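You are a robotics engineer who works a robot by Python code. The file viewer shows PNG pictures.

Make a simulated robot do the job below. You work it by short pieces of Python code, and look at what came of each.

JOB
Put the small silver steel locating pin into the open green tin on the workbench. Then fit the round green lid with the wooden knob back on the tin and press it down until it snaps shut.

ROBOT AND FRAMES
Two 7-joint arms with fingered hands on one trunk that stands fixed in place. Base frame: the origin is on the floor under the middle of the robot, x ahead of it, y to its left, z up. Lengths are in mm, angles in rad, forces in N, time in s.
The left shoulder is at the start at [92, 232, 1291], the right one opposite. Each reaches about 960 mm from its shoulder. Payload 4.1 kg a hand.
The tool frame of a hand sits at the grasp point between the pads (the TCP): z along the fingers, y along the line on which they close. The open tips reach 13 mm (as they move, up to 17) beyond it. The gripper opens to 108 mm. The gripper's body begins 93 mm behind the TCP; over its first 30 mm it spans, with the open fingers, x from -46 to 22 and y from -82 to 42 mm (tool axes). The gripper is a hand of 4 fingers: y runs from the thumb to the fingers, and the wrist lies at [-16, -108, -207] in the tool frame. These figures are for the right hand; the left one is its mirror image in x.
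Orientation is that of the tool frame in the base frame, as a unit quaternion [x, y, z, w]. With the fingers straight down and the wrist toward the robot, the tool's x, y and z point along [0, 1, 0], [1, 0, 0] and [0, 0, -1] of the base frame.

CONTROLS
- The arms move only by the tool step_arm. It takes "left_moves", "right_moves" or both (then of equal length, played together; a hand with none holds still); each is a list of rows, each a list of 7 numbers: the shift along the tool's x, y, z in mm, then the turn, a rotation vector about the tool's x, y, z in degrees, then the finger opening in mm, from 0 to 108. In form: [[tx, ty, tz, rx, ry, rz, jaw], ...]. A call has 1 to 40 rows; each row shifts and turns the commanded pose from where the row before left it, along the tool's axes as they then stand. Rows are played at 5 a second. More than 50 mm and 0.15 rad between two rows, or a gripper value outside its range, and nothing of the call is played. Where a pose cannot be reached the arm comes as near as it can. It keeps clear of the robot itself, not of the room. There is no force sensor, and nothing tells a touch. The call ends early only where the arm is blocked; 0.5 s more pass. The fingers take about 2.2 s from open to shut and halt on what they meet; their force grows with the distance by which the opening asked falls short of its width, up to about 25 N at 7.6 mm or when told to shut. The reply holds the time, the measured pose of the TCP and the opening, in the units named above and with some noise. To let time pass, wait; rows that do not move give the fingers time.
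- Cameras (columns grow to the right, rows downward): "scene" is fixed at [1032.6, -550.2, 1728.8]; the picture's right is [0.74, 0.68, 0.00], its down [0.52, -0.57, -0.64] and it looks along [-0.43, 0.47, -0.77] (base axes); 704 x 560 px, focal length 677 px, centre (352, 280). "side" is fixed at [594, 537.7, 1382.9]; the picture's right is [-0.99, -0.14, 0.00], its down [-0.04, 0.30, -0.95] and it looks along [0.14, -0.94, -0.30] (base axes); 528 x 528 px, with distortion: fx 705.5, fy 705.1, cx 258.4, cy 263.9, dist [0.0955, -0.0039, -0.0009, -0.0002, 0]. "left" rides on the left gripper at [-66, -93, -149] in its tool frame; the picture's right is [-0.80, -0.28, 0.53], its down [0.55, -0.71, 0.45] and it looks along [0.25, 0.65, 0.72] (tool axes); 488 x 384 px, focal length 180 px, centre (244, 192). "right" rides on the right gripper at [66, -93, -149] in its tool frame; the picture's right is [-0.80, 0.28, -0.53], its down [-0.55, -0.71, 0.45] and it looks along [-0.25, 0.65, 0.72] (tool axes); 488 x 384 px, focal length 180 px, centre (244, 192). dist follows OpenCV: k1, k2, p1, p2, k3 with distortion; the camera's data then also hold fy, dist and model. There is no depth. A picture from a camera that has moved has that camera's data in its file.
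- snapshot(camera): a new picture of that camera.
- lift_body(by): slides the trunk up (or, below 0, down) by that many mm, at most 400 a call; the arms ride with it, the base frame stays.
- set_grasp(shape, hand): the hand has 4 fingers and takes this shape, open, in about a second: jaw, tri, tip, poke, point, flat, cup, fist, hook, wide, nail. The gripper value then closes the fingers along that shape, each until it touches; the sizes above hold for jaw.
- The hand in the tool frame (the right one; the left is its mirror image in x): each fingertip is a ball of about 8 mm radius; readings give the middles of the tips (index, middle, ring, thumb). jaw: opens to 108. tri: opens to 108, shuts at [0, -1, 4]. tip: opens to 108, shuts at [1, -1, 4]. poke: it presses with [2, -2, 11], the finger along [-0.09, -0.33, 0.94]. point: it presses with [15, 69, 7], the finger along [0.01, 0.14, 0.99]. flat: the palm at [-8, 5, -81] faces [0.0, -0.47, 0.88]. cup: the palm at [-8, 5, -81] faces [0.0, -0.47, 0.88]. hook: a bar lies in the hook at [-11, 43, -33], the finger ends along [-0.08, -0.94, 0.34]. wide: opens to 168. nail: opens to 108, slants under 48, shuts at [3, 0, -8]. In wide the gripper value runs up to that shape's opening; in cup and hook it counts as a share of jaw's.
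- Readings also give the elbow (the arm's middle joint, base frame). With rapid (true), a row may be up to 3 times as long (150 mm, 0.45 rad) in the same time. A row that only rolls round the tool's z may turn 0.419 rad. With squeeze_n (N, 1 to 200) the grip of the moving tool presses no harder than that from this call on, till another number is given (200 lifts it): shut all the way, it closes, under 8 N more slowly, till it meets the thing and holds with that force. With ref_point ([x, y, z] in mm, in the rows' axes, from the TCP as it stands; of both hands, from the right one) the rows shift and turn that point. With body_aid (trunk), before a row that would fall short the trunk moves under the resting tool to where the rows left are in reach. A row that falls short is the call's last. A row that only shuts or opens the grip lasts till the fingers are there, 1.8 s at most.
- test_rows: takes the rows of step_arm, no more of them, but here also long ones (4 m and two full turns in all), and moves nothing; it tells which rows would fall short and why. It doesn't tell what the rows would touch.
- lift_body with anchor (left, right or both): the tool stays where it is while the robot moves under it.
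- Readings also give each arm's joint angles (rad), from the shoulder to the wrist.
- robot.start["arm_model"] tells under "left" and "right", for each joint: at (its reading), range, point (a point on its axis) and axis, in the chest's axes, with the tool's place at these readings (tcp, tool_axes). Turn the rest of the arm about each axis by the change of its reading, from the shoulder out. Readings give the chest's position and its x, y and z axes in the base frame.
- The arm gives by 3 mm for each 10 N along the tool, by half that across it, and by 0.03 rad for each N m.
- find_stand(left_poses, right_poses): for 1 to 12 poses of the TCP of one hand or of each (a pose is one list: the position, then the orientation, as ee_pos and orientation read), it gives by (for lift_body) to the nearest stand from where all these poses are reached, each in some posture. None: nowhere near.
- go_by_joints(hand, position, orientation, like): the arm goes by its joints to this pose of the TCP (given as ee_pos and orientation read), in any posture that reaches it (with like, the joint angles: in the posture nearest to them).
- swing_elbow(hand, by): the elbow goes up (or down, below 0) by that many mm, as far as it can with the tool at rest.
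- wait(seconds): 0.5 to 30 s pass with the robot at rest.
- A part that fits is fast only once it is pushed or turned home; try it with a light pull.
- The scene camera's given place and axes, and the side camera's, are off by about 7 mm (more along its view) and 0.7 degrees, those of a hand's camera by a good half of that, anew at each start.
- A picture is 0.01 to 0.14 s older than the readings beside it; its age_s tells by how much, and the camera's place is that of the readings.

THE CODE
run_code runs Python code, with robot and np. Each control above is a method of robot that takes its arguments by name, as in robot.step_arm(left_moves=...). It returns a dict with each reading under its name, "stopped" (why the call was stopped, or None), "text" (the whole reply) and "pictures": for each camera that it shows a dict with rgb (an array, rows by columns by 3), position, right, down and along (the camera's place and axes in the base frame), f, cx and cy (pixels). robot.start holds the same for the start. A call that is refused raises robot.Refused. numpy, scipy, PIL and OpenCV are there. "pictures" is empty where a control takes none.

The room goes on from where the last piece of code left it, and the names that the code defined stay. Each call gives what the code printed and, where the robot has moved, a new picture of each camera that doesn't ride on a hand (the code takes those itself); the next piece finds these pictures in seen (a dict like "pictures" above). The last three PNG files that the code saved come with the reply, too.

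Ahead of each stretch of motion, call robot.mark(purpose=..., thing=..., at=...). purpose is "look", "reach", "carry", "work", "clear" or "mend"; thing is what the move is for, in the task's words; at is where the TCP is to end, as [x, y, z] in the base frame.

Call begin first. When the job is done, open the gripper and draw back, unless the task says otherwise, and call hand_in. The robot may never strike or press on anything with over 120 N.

Request:
begin()

```text
The code runs in /workdir/runs/start0.
clock: 0.0
left_ee_pos: [648.5, 77.4, 1256.2]
left_orientation: [0.707, 0.708, -0.002, 0.0]
left_grip_width: 107.8
left_shape: jaw
left_fingertips: [[-9.1, 60.6, 4.4], [9.6, 61.4, 3.9], [28.7, 61.7, 0.2], [7.0, -61.2, 2.1]]
left_joint angles: [1.667, 0.92, -1.168, 2.002, 1.241, -1.567, 1.435]
left_elbow: [416.7, 410.6, 1390.5]
right_ee_pos: [518.2, -450.9, 1185.7]
right_orientation: [0.708, 0.707, 0.0, -0.001]
right_grip_width: 107.7
right_shape: jaw
right_fingertips: [[8.9, 61.3, 4.5], [-10.1, 61.4, 3.4], [-28.8, 62.1, 0.6], [-7.0, -61.0, 1.8]]
right_joint angles: [0.398, 2.032, -0.375, 2.293, 1.45, -0.824, 0.866]
right_elbow: [85.3, -584.0, 1437.4]
trunk travel left (down, up): [-775.0, 165.0]
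chest position: [4.6, -2.5, 1268.2]
chest axes: [[1.0, -0.0004, -0.0035], [0.0004, 1.0, 0.0013], [0.0035, -0.0013, 1.0]]
at 0 s; pictures: scene, side
```

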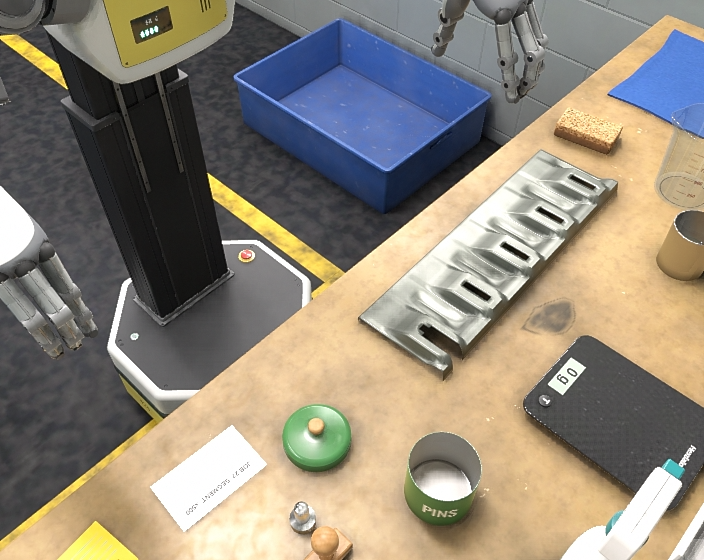

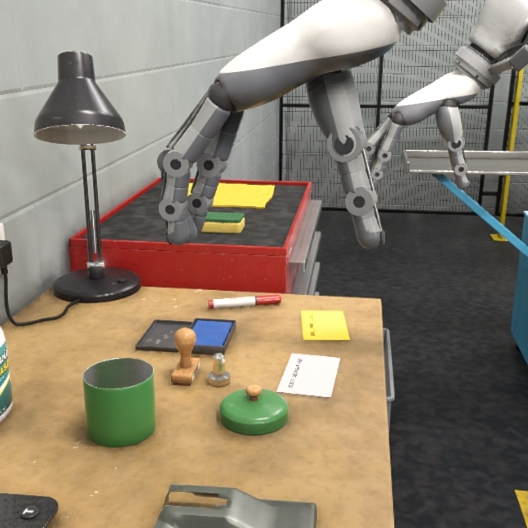

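```python
from PIL import Image
import cv2, json
S=robot.start
print(S.keys())
print(S['text'])
for k,p in S['pictures'].items():
    print(k,{a:b for a,b in p.items() if a!='rgb'})
print(S['arm_model'])
def crop(p,x0,y0,x1,y1,s,name):
    im=Image.fromarray(np.asarray(p['rgb']).astype(np.uint8)).crop((x0,y0,x1,y1)).resize(((x1-x0)*s,(y1-y0)*s),Image.BICUBIC)
    im.save(name)
crop(S['pictures']['scene'],260,380,500,560,5,'a.png')
crop(S['pictures']['side'],70,310,310,460,5,'b.png')
```

```text
dict_keys(['stopped', 'text', 'clock', 'left_ee_pos', 'left_orientation', 'left_grip_width', 'left_shape', 'left_fingertips', 'left_joint angles', 'left_elbow', 'right_ee_pos', 'right_orientation', 'right_grip_width', 'right_shape', 'right_fingertips', 'right_joint angles', 'right_elbow', 'trunk travel left (down, up)', 'chest position', 'chest axes', 'pictures', 'arm_model'])
clock: 0.0
left_ee_pos: [648.5, 77.4, 1256.2]
left_orientation: [0.707, 0.708, -0.002, 0.0]
left_grip_width: 107.8
left_shape: jaw
left_fingertips: [[-9.1, 60.6, 4.4], [9.6, 61.4, 3.9], [28.7, 61.7, 0.2], [7.0, -61.2, 2.1]]
left_joint angles: [1.667, 0.92, -1.168, 2.002, 1.241, -1.567, 1.435]
left_elbow: [416.7, 410.6, 1390.5]
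right_ee_pos: [518.2, -450.9, 1185.7]
right_orientation: [0.708, 0.707, 0.0, -0.001]
right_grip_width: 107.7
right_shape: jaw
right_fingertips: [[8.9, 61.3, 4.5], [-10.1, 61.4, 3.4], [-28.8, 62.1, 0.6], [-7.0, -61.0, 1.8]]
right_joint angles: [0.398, 2.032, -0.375, 2.293, 1.45, -0.824, 0.866]
right_elbow: [85.3, -584.0, 1437.4]
trunk travel left (down, up): [-775.0, 165.0]
chest position: [4.6, -2.5, 1268.2]
chest axes: [[1.0, -0.0004, -0.0035], [0.0004, 1.0, 0.0013], [0.0035, -0.0013, 1.0]]
scene {'position': array([1032.6, -550.2, 1728.8]), 'right': array([0.7351, 0.6779, 0.    ]), 'down': array([ 0.523 , -0.5672, -0.6362]), 'along': array([-0.4313,  0.4677, -0.7715]), 'f': 676.8, 'cx': 352.0, 'cy': 280.0, 'age_s': 0.107}
right {'position': array([ 425.1, -385.5, 1332. ]), 'right': array([ 0.2825, -0.7988,  0.5311]), 'down': array([-0.7071, -0.5476, -0.4475]), 'along': array([ 0.6484, -0.2491, -0.7195]), 'f': 180.1, 'cx': 244.0, 'cy': 192.0, 'age_s': 0.112}
left {'position': array([ 555.6,   10.3, 1405.7]), 'right': array([-0.2832, -0.7979, -0.5322]), 'down': array([-0.7065,  0.5487, -0.447 ]), 'along': array([ 0.6486,  0.2494, -0.7191]), 'f': 180.1, 'cx': 244.0, 'cy': 192.0, 'age_s': 0.091}
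side {'position': array([ 594. ,  537.7, 1382.9]), 'right': array([-0.9897, -0.1429,  0.    ]), 'down': array([-0.0434,  0.3005, -0.9528]), 'along': array([ 0.1362, -0.943 , -0.3036]), 'f': 705.5, 'cx': 258.4, 'cy': 263.9, 'fy': 705.1, 'dist': array([ 0.0955, -0.0039, -0.0009, -0.0002,  0.    ]), 'model': 'radial', 'age_s': 0.094}
{'left': {'at': [1.66592, 0.91979, -1.16763, 2.00172, 1.24058, -1.56678, 1.43501], 'range': [[-1.15192, 2.96706], [-0.40143, 2.56563], [-2.56563, 2.56563], [0.03491, 2.51327], [-2.86234, 2.86234], [-2.00713, 2.00713], [-3.00197, 3.00197]], 'point': [[65.6, 167.3, 0.3], [87.2, 233.9, 23.1], [180.2, 295.0, 51.5], [412.7, 411.1, 124.3], [454.1, 310.5, 142.6], [530.3, 97.1, 200.0], [563.6, 97.0, 156.2]], 'axis': [[0.001, -0.9557, -0.2943], [-0.0983, -0.293, 0.9511], [-0.8094, -0.5324, -0.2477], [0.3175, -0.0421, -0.9473], [-0.1106, 0.9906, -0.0811], [-0.7879, -0.1371, -0.6004], [-0.6063, 0.0014, 0.7953]], 'slides': [False, False, False, False, False, False, False], 'tcp': [639.6, 80.5, -6.4], 'tool_axes': [[-0.0005, 1.0, -0.0022], [1.0, 0.0005, 0.0056], [0.0056, -0.0022, -1.0]]}, 'right': {'at': [0.39811, 2.03191, -0.37594, 2.29301, 1.44985, -0.82449, 0.86499], 'range': [[-1.15192, 2.96706], [-0.40143, 2.56563], [-2.56563, 2.56563], [0.03491, 2.51327], [-2.86234, 2.86234], [-2.00713, 2.00713], [-3.00197, 3.00197]], 'point': [[65.6, -164.0, 0.7], [74.0, -237.1, 2.5], [66.7, -340.3, 52.3], [81.1, -582.7, 170.1], [183.9, -546.1, 154.7], [400.9, -463.1, 128.3], [434.2, -463.2, 84.5]], 'axis': [[-0.001, -0.955, 0.2967], [-0.9205, -0.1151, -0.3735], [-0.0637, -0.8987, 0.4339], [-0.0208, 0.4359, 0.8997], [0.7908, 0.5578, -0.252], [0.6047, -0.6485, 0.4623], [0.6063, -0.0016, -0.7953]], 'slides': [False, False, False, False, False, False, False], 'tcp': [510.3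, -447.3, -78.1], 'tool_axes': [[0.0008, 1.0, -0.0014], [1.0, -0.0008, 0.0056], [0.0056, -0.0014, -1.0]]}}
at 0 s; pictures: a.png, b.png
```

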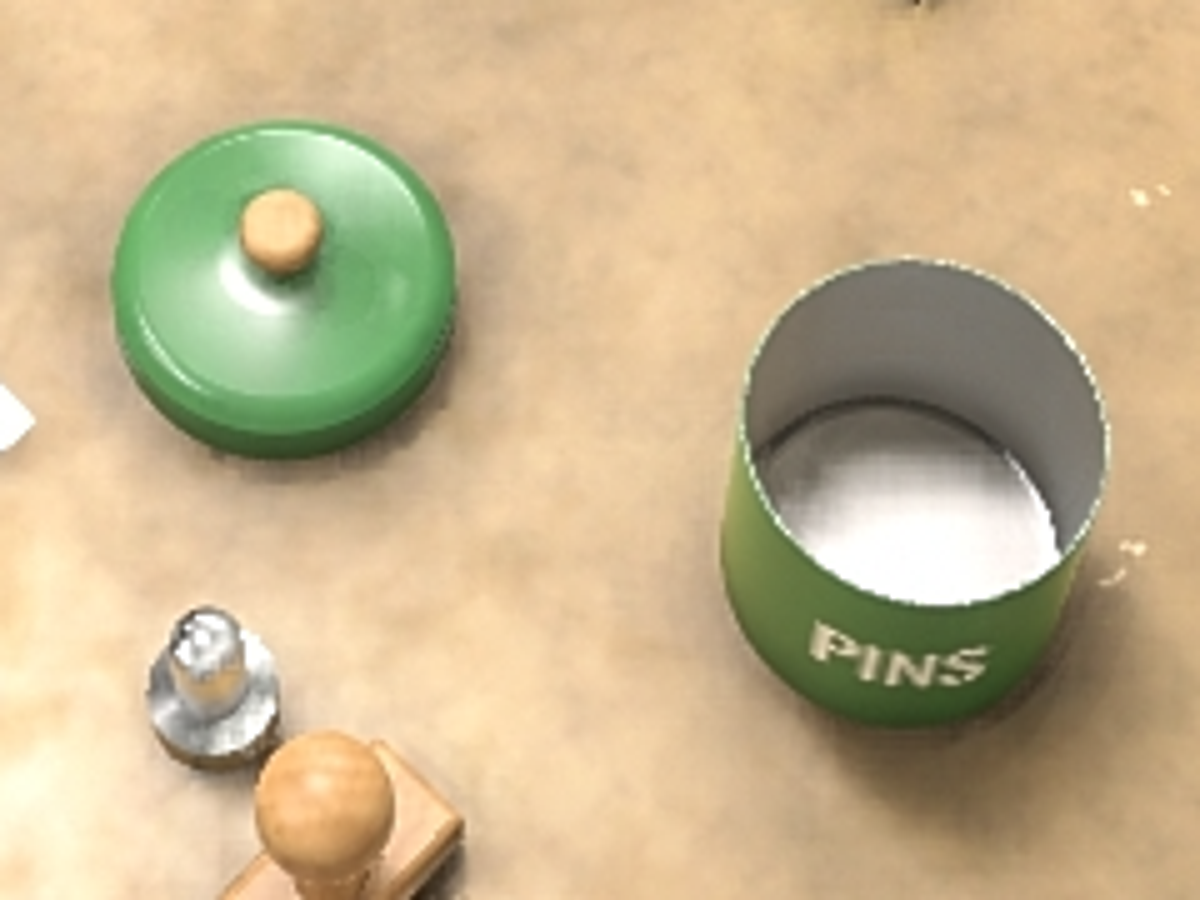

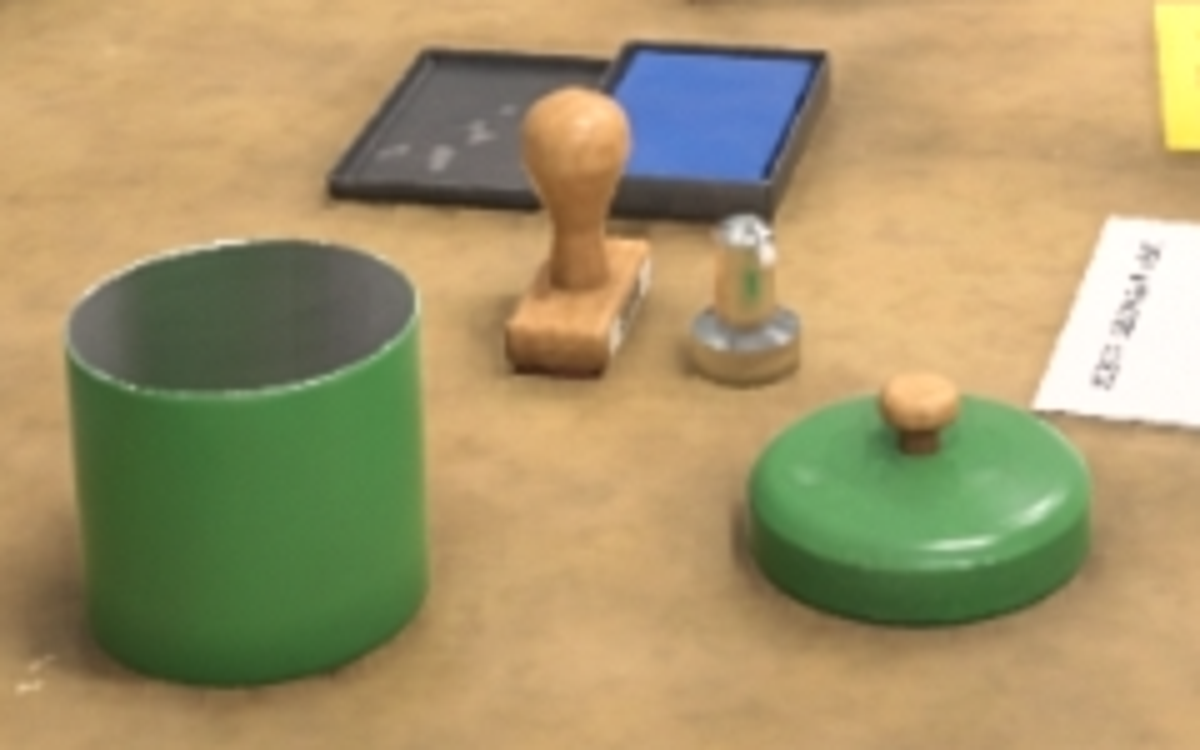

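```python
def ray(p,u,v):
    if 'dist' in p:
        K=np.array([[p['f'],0,p['cx']],[0,p['fy'],p['cy']],[0,0,1.]])
        xy=cv2.undistortPoints(np.array([[[u,v]]],float),K,np.array(p['dist']))[0,0]
    else: xy=np.array([(u-p['cx'])/p['f'],(v-p['cy'])/p['f']])
    d=np.array(p['right'])*xy[0]+np.array(p['down'])*xy[1]+np.array(p['along'])
    return np.array(p['position'],float),d/np.linalg.norm(d)
def proj(p,X):
    X=np.atleast_2d(X)-np.array(p['position'])
    c=np.stack([X@np.array(p['right']),X@np.array(p['down']),X@np.array(p['along'])],1)
    if 'dist' in p:
        K=np.array([[p['f'],0,p['cx']],[0,p['fy'],p['cy']],[0,0,1.]])
        return cv2.projectPoints(c.reshape(-1,1,3),np.zeros(3),np.zeros(3),K,np.array(p['dist']))[0][:,0]
    return np.stack([p['cx']+p['f']*c[:,0]/c[:,2],p['cy']+p['f']*c[:,1]/c[:,2]],1)
def tri(*rs):
    A=np.zeros((3,3));b=np.zeros(3)
    for o,d in rs:
        M=np.eye(3)-np.outer(d,d);A+=M;b+=M@o
    X=np.linalg.solve(A,b)
    return X,[np.linalg.norm(np.cross(X-o,d)) for o,d in rs]
def onz(p,u,v,z):
    o,d=ray(p,u,v);return o+d*(z-o[2])/d[2]
sc=S['pictures']['scene'];sd=S['pictures']['side']
A=lambda x,y:(260+x/5,380+y/5); B=lambda x,y:(70+x/5,310+y/5)
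np.set_printoptions(precision=1,suppress=True)
for n,a,b in [('knob',(281,228),(920,398)),('pintop',(206,632),(744,228)),('tinrim',(926,431),(243,318)),('stamp',(323,798),(576,138)),('pinflange',(213,693),(745,328))]:
    print(n,tri(ray(sc,*A(*a)),ray(sd,*B(*b))))
for c in ['left','right']:
    p=S['pictures'][c]
    crop(p,0,0,488,384,2,c+'.png')
```

```text
knob (array([ 721. , -283.3,  944.7]), [np.float64(2.760304628873369), np.float64(2.760304628873383)])
pintop (array([ 784.2, -370.7,  949.1]), [np.float64(1.6185864469784137), np.float64(1.6185864469786397)])
tinrim (array([ 883.8, -231.7,  982.8]), [np.float64(2.169119931675282), np.float64(2.169119931675257)])
stamp (array([ 836.1, -383.9,  968.3]), [np.float64(1.4809356075407931), np.float64(1.4809356075405695)])
pinflange (array([ 785.3, -372.6,  916.3]), [np.float64(2.079129107928104), np.float64(2.07912910792814)])
at 0 s; pictures: left.png, right.png
```

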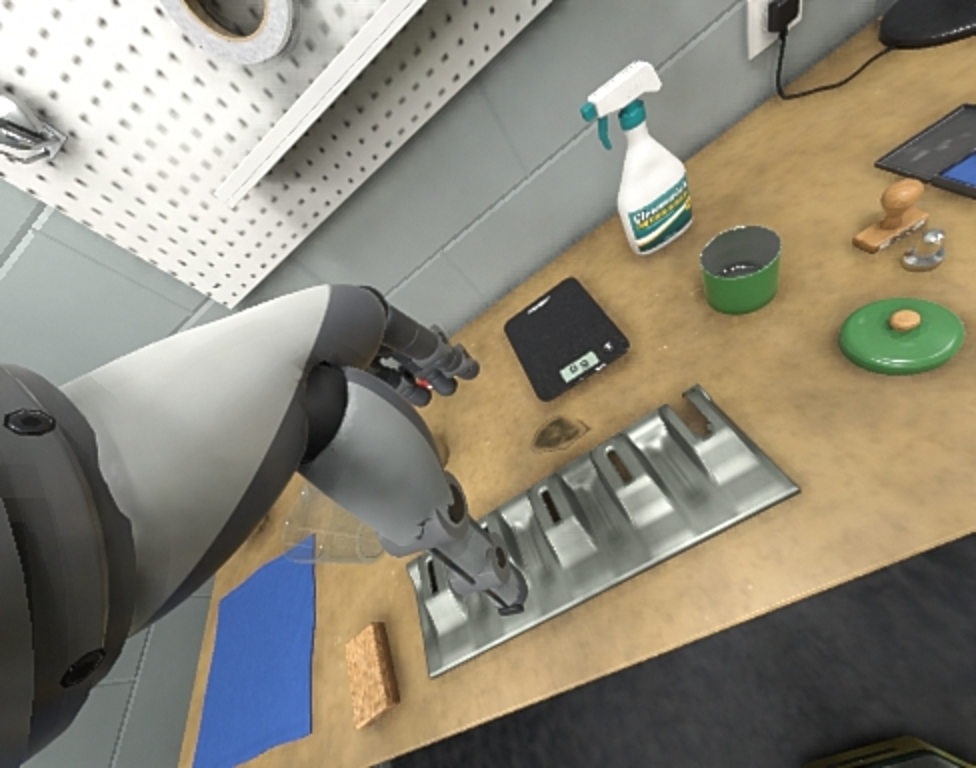

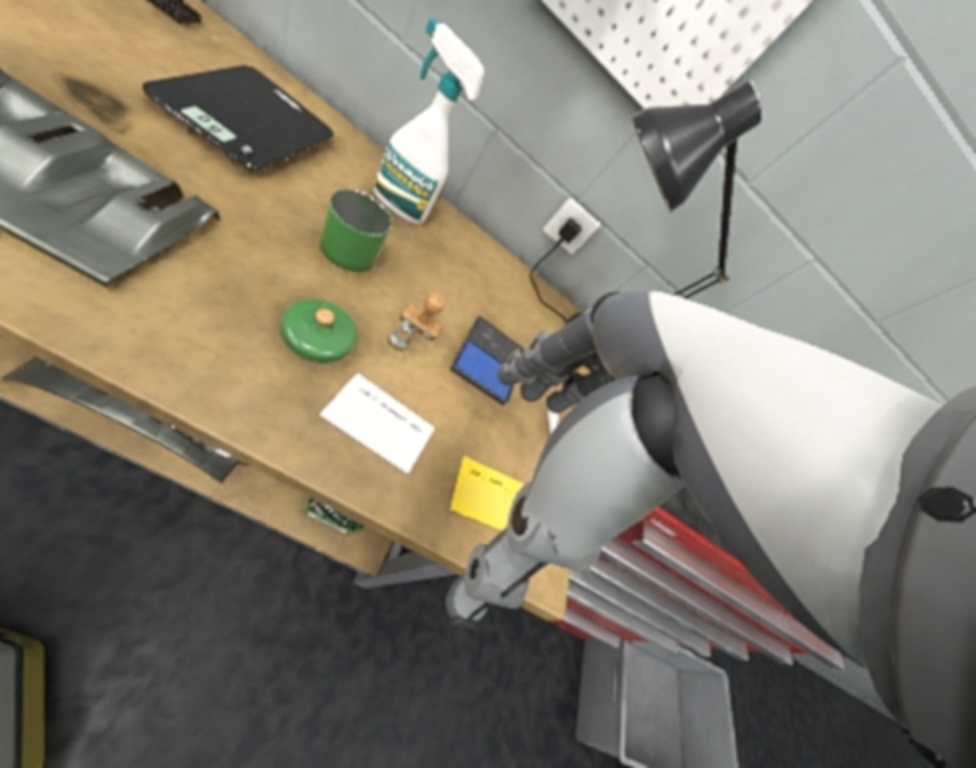

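```python
def snap(c,n=1):
    ims=[]
    for i in range(n):
        r=robot.snapshot(camera=c); p=dict(r['pictures'][c]); ims.append(np.asarray(p['rgb']).astype(float))
    p['rgb']=np.mean(ims,0); p['r']=r
    return p
P0={c:snap(c,4) for c in ['scene','side','left','right']}
print(P0['right']['r']['text'])
crop(P0['side'],140,0,528,280,3,'a.png')
crop(P0['scene'],0,170,130,380,5,'b.png')
crop(P0['scene'],410,0,570,120,6,'c.png')
```

```text
taken
at 0 s; pictures: a.png, b.png, c.png
```

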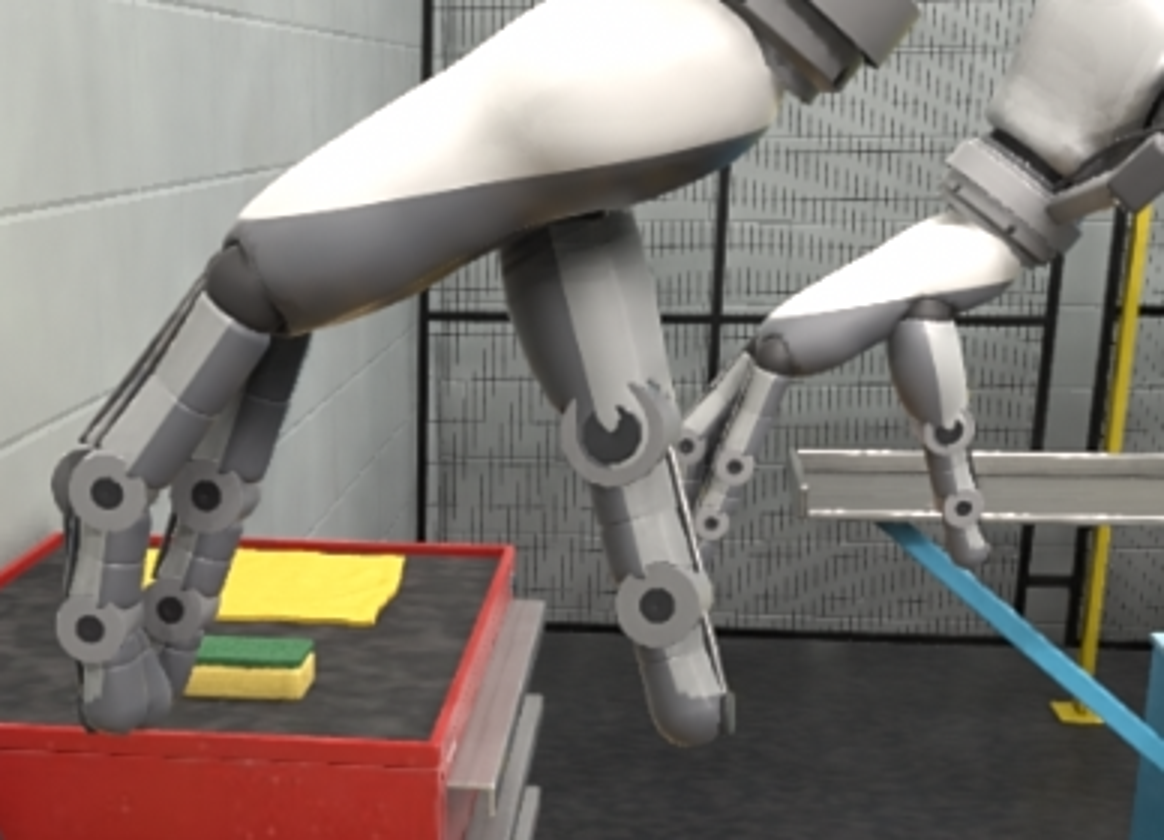

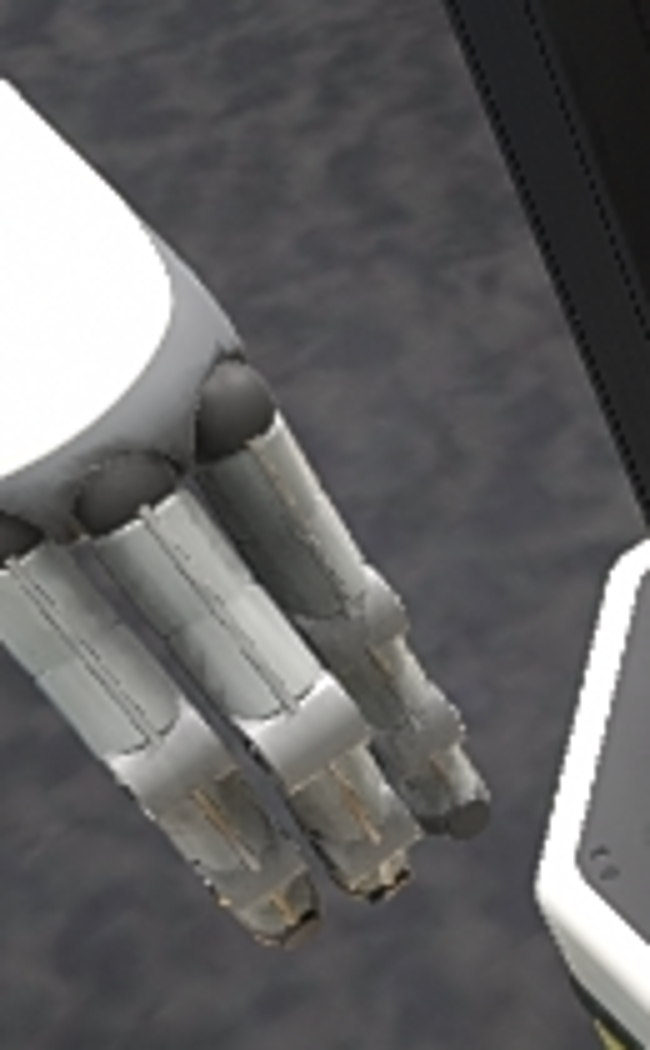

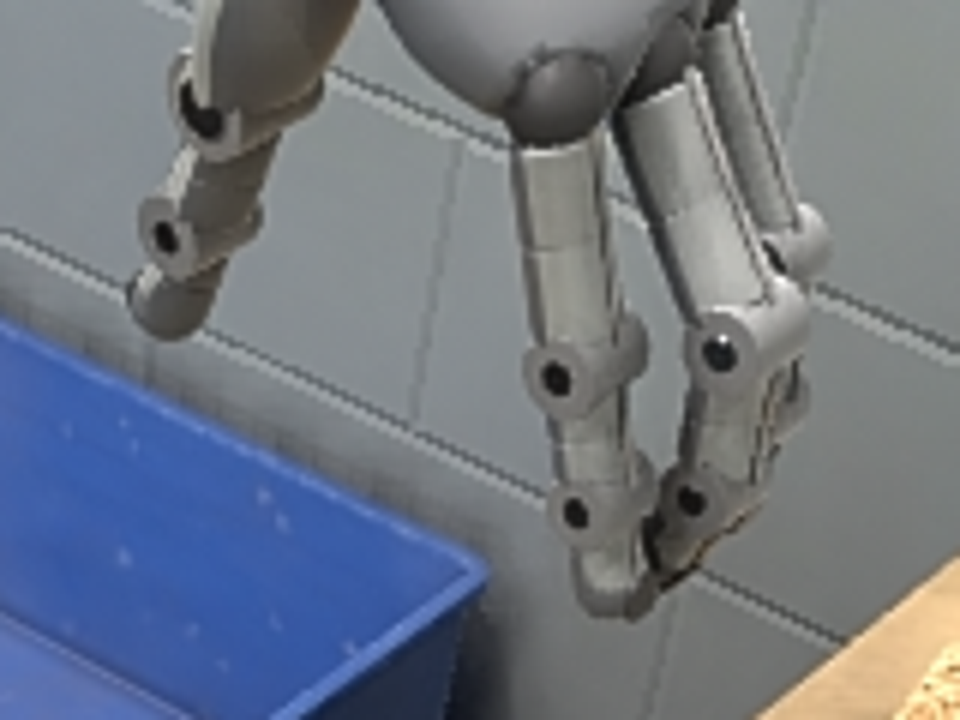

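```python
from scipy.spatial.transform import Rotation as Rot
from PIL import ImageDraw
def tips(r,h):
    R=Rot.from_quat(r[h+'_orientation']).as_matrix()
    return np.array(r[h+'_ee_pos'])+np.array(r[h+'_fingertips'])@R.T
def view(p,x0,y0,x1,y1,s,name,pts=None,rad=None,curves=None,grid=10):
    im=Image.fromarray(np.clip(np.asarray(p['rgb']),0,255).astype(np.uint8)).crop((x0,y0,x1,y1)).resize(((x1-x0)*s,(y1-y0)*s),Image.BICUBIC)
    d=ImageDraw.Draw(im)
    T=lambda uv:((uv[0]-x0)*s,(uv[1]-y0)*s)
    if pts is not None:
        pts=np.atleast_2d(pts)
        for X,uv in zip(pts,proj(p,pts)):
            u,v=T(uv); dep=(X-np.array(p['position']))@np.array(p['along'])
            if dep<=0: continue
            rr=(rad*p['f']/dep*s) if rad else 2
            d.ellipse([u-rr,v-rr,u+rr,v+rr],outline=(255,0,0))
    for c in curves or []:
        for uv in proj(p,c):
            u,v=T(uv); d.ellipse([u-1,v-1,u+1,v+1],fill=(255,0,255))
    if name: im.save(name)
    return im
T=np.vstack([tips(S,'left'),tips(S,'right')])
view(P0['side'],140,100,500,270,4,'a.png',T,8)
i1=view(P0['scene'],0,280,120,380,6,None,T,8);i2=view(P0['scene'],420,20,560,120,6,None,T,8)
def hcat(ims,name):
    W=sum(i.width for i in ims);H=max(i.height for i in ims);o=Image.new('RGB',(W,H));x=0
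    for i in ims:o.paste(i,(x,0));x+=i.width
    o.save(name)
hcat([i1,i2],'b.png')
hcat([view(P0['left'],170,150,290,320,5,None,T,8),view(P0['right'],200,150,320,320,5,None,T,8)],'c.png')
```

```text
at 0 s; pictures: a.png, b.png, c.png
```

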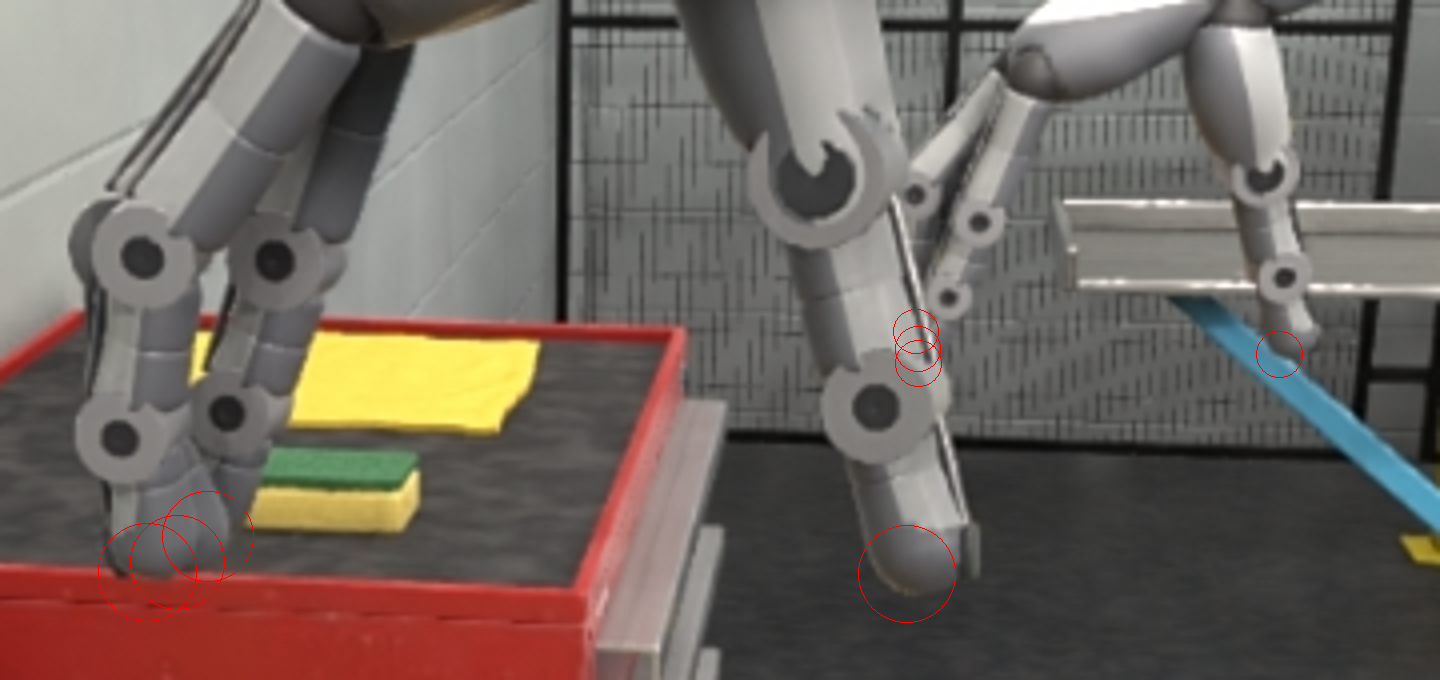

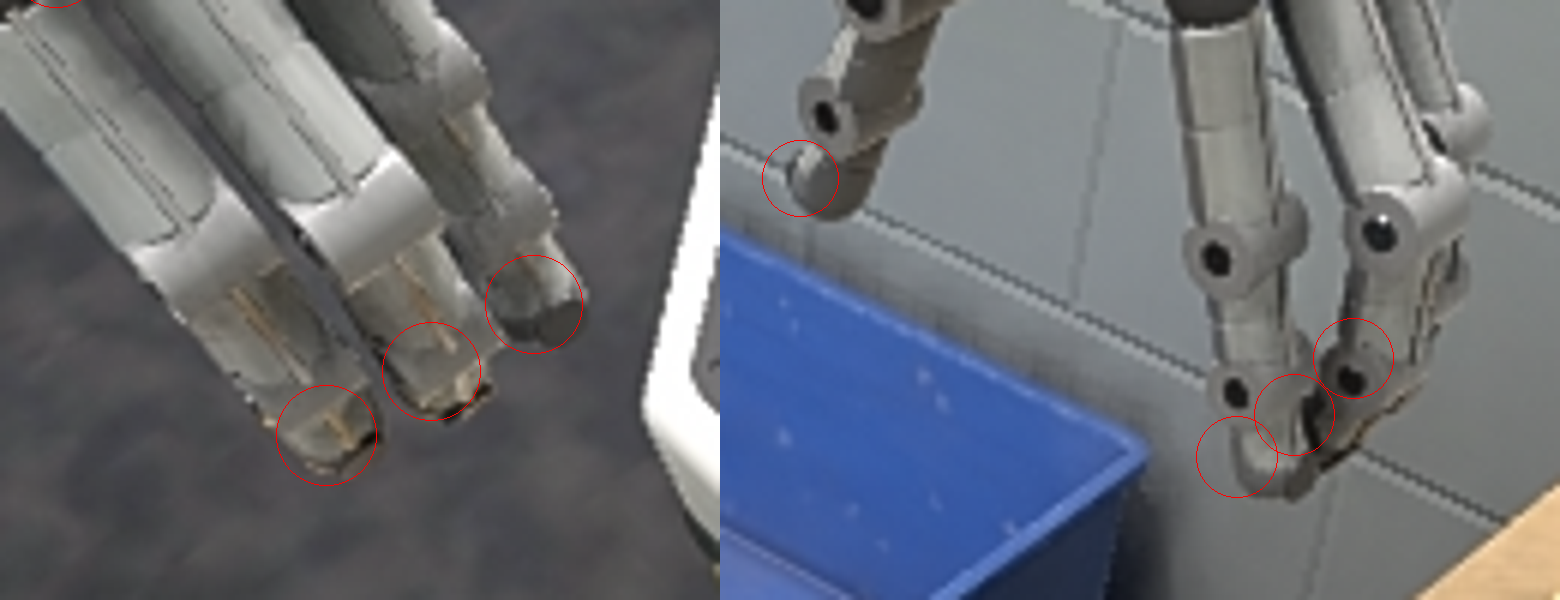

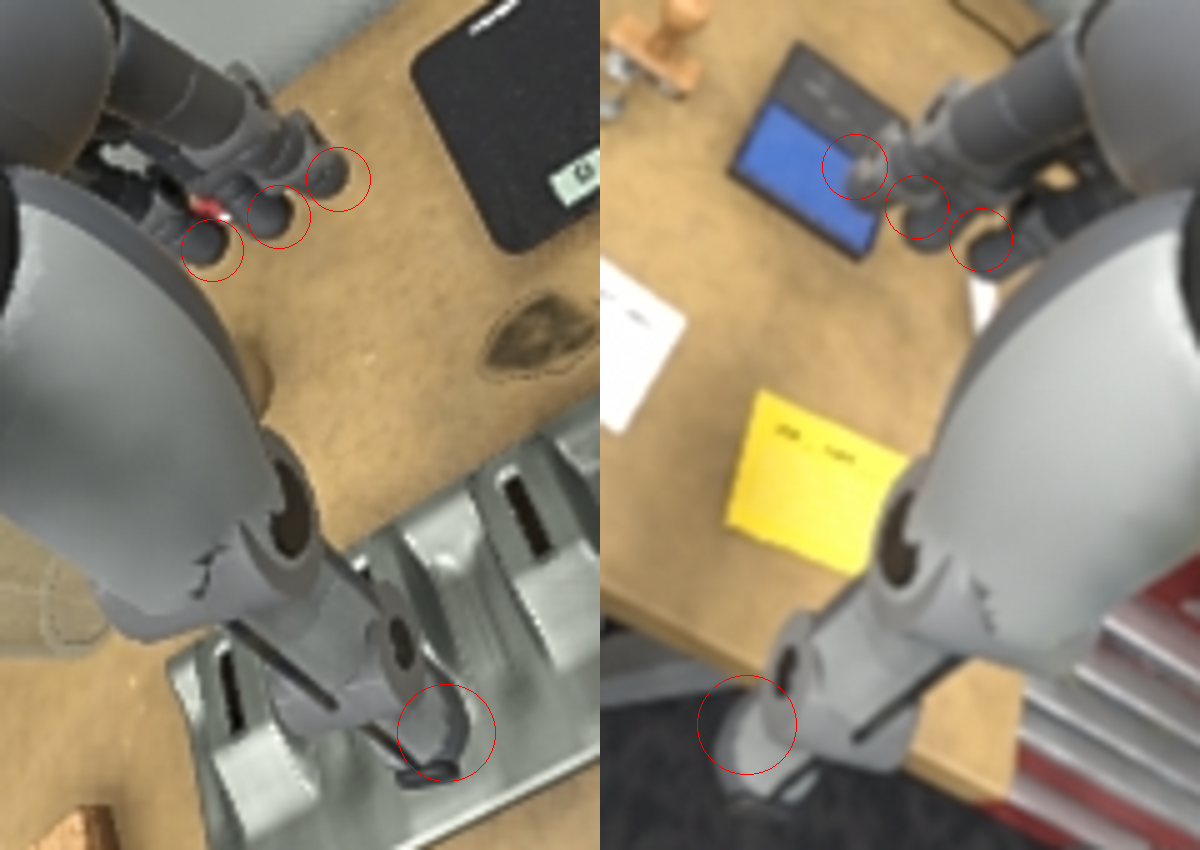

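```python
view(P0['scene'],50,300,490,560,3,'a.png')
view(P0['side'],0,280,400,528,4,'b.png')
view(P0['right'],40,20,280,270,5,'c.png')
```

```text
at 0 s; pictures: a.png, b.png, c.png
```

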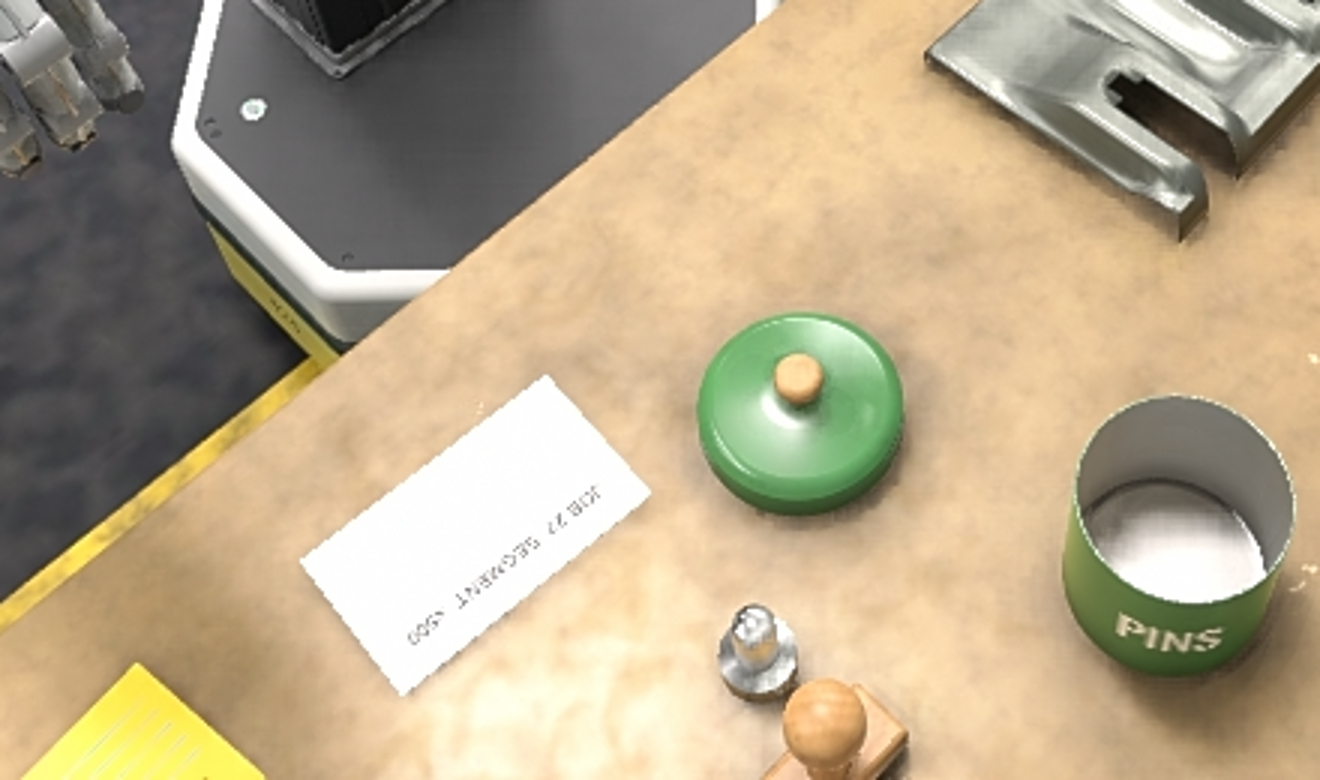

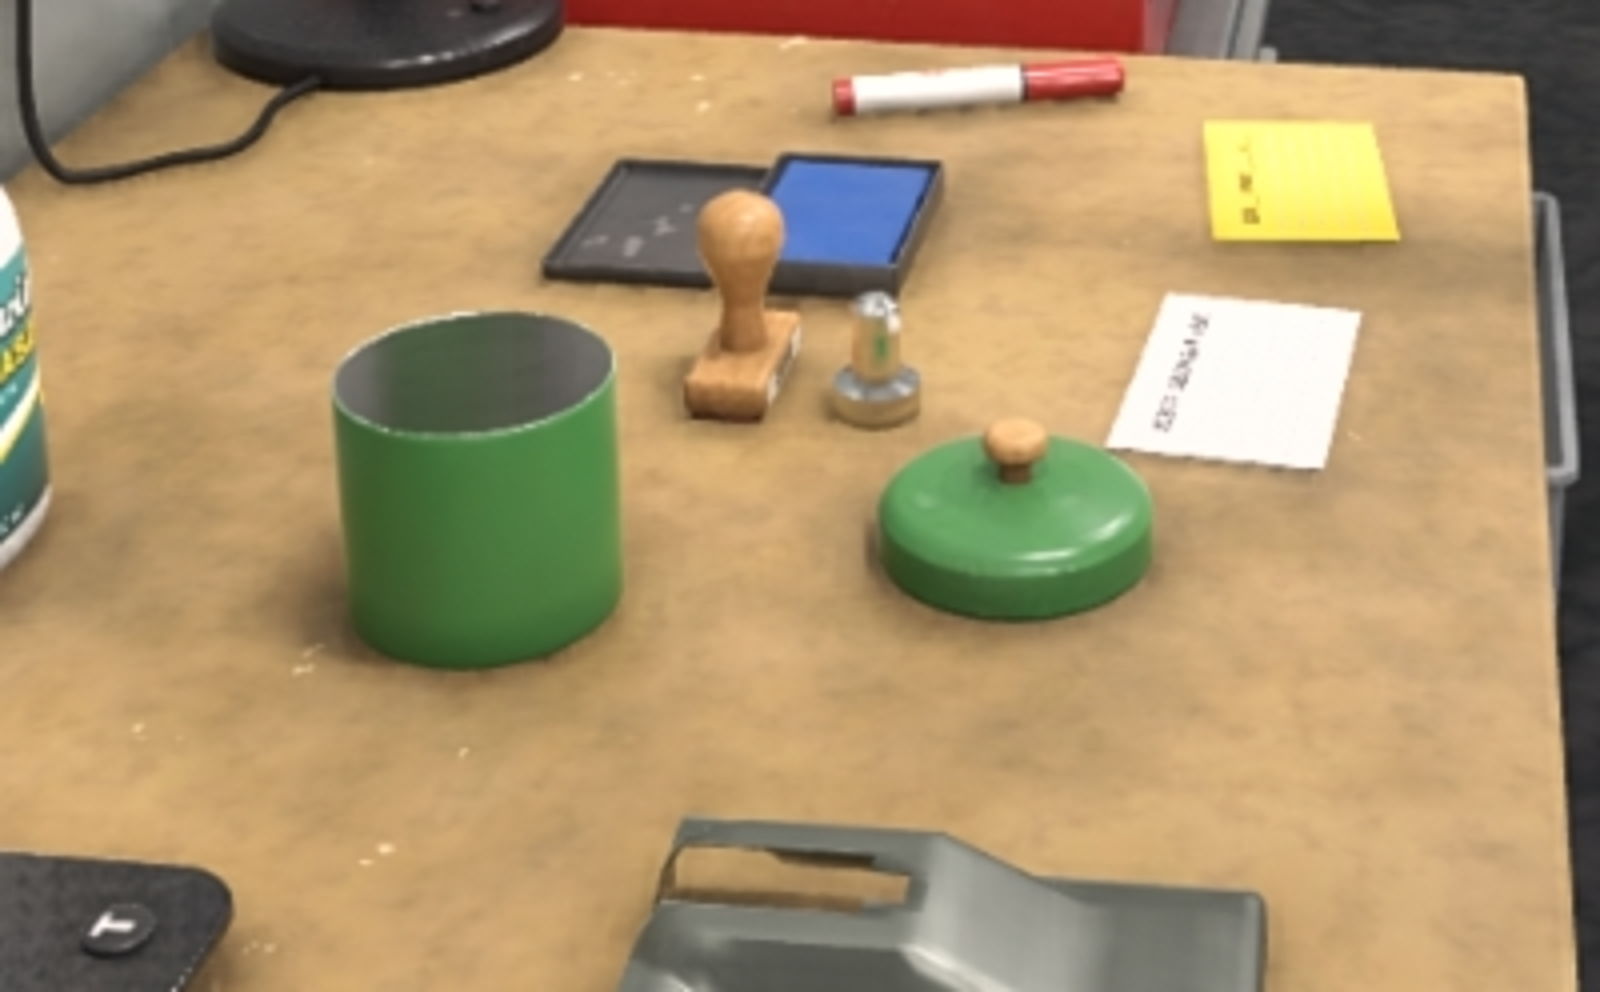

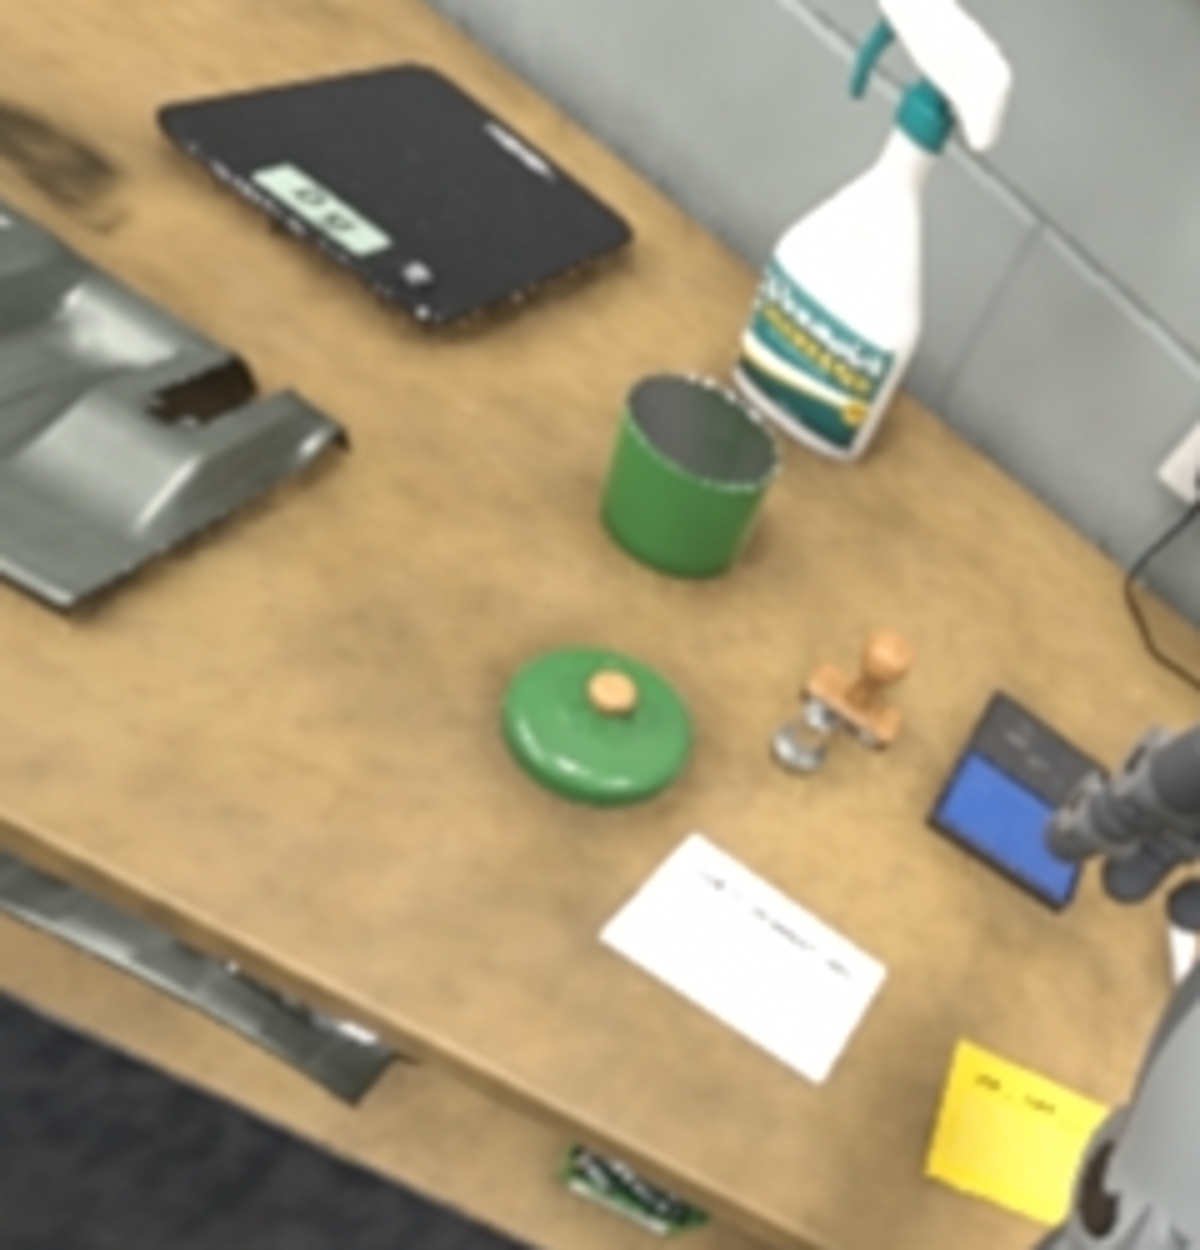

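```python
view(P0['left'],190,60,488,350,4,'a.png')
view(P0['scene'],340,90,704,520,3,'b.png')
```

```text
at 0 s; pictures: a.png, b.png
```

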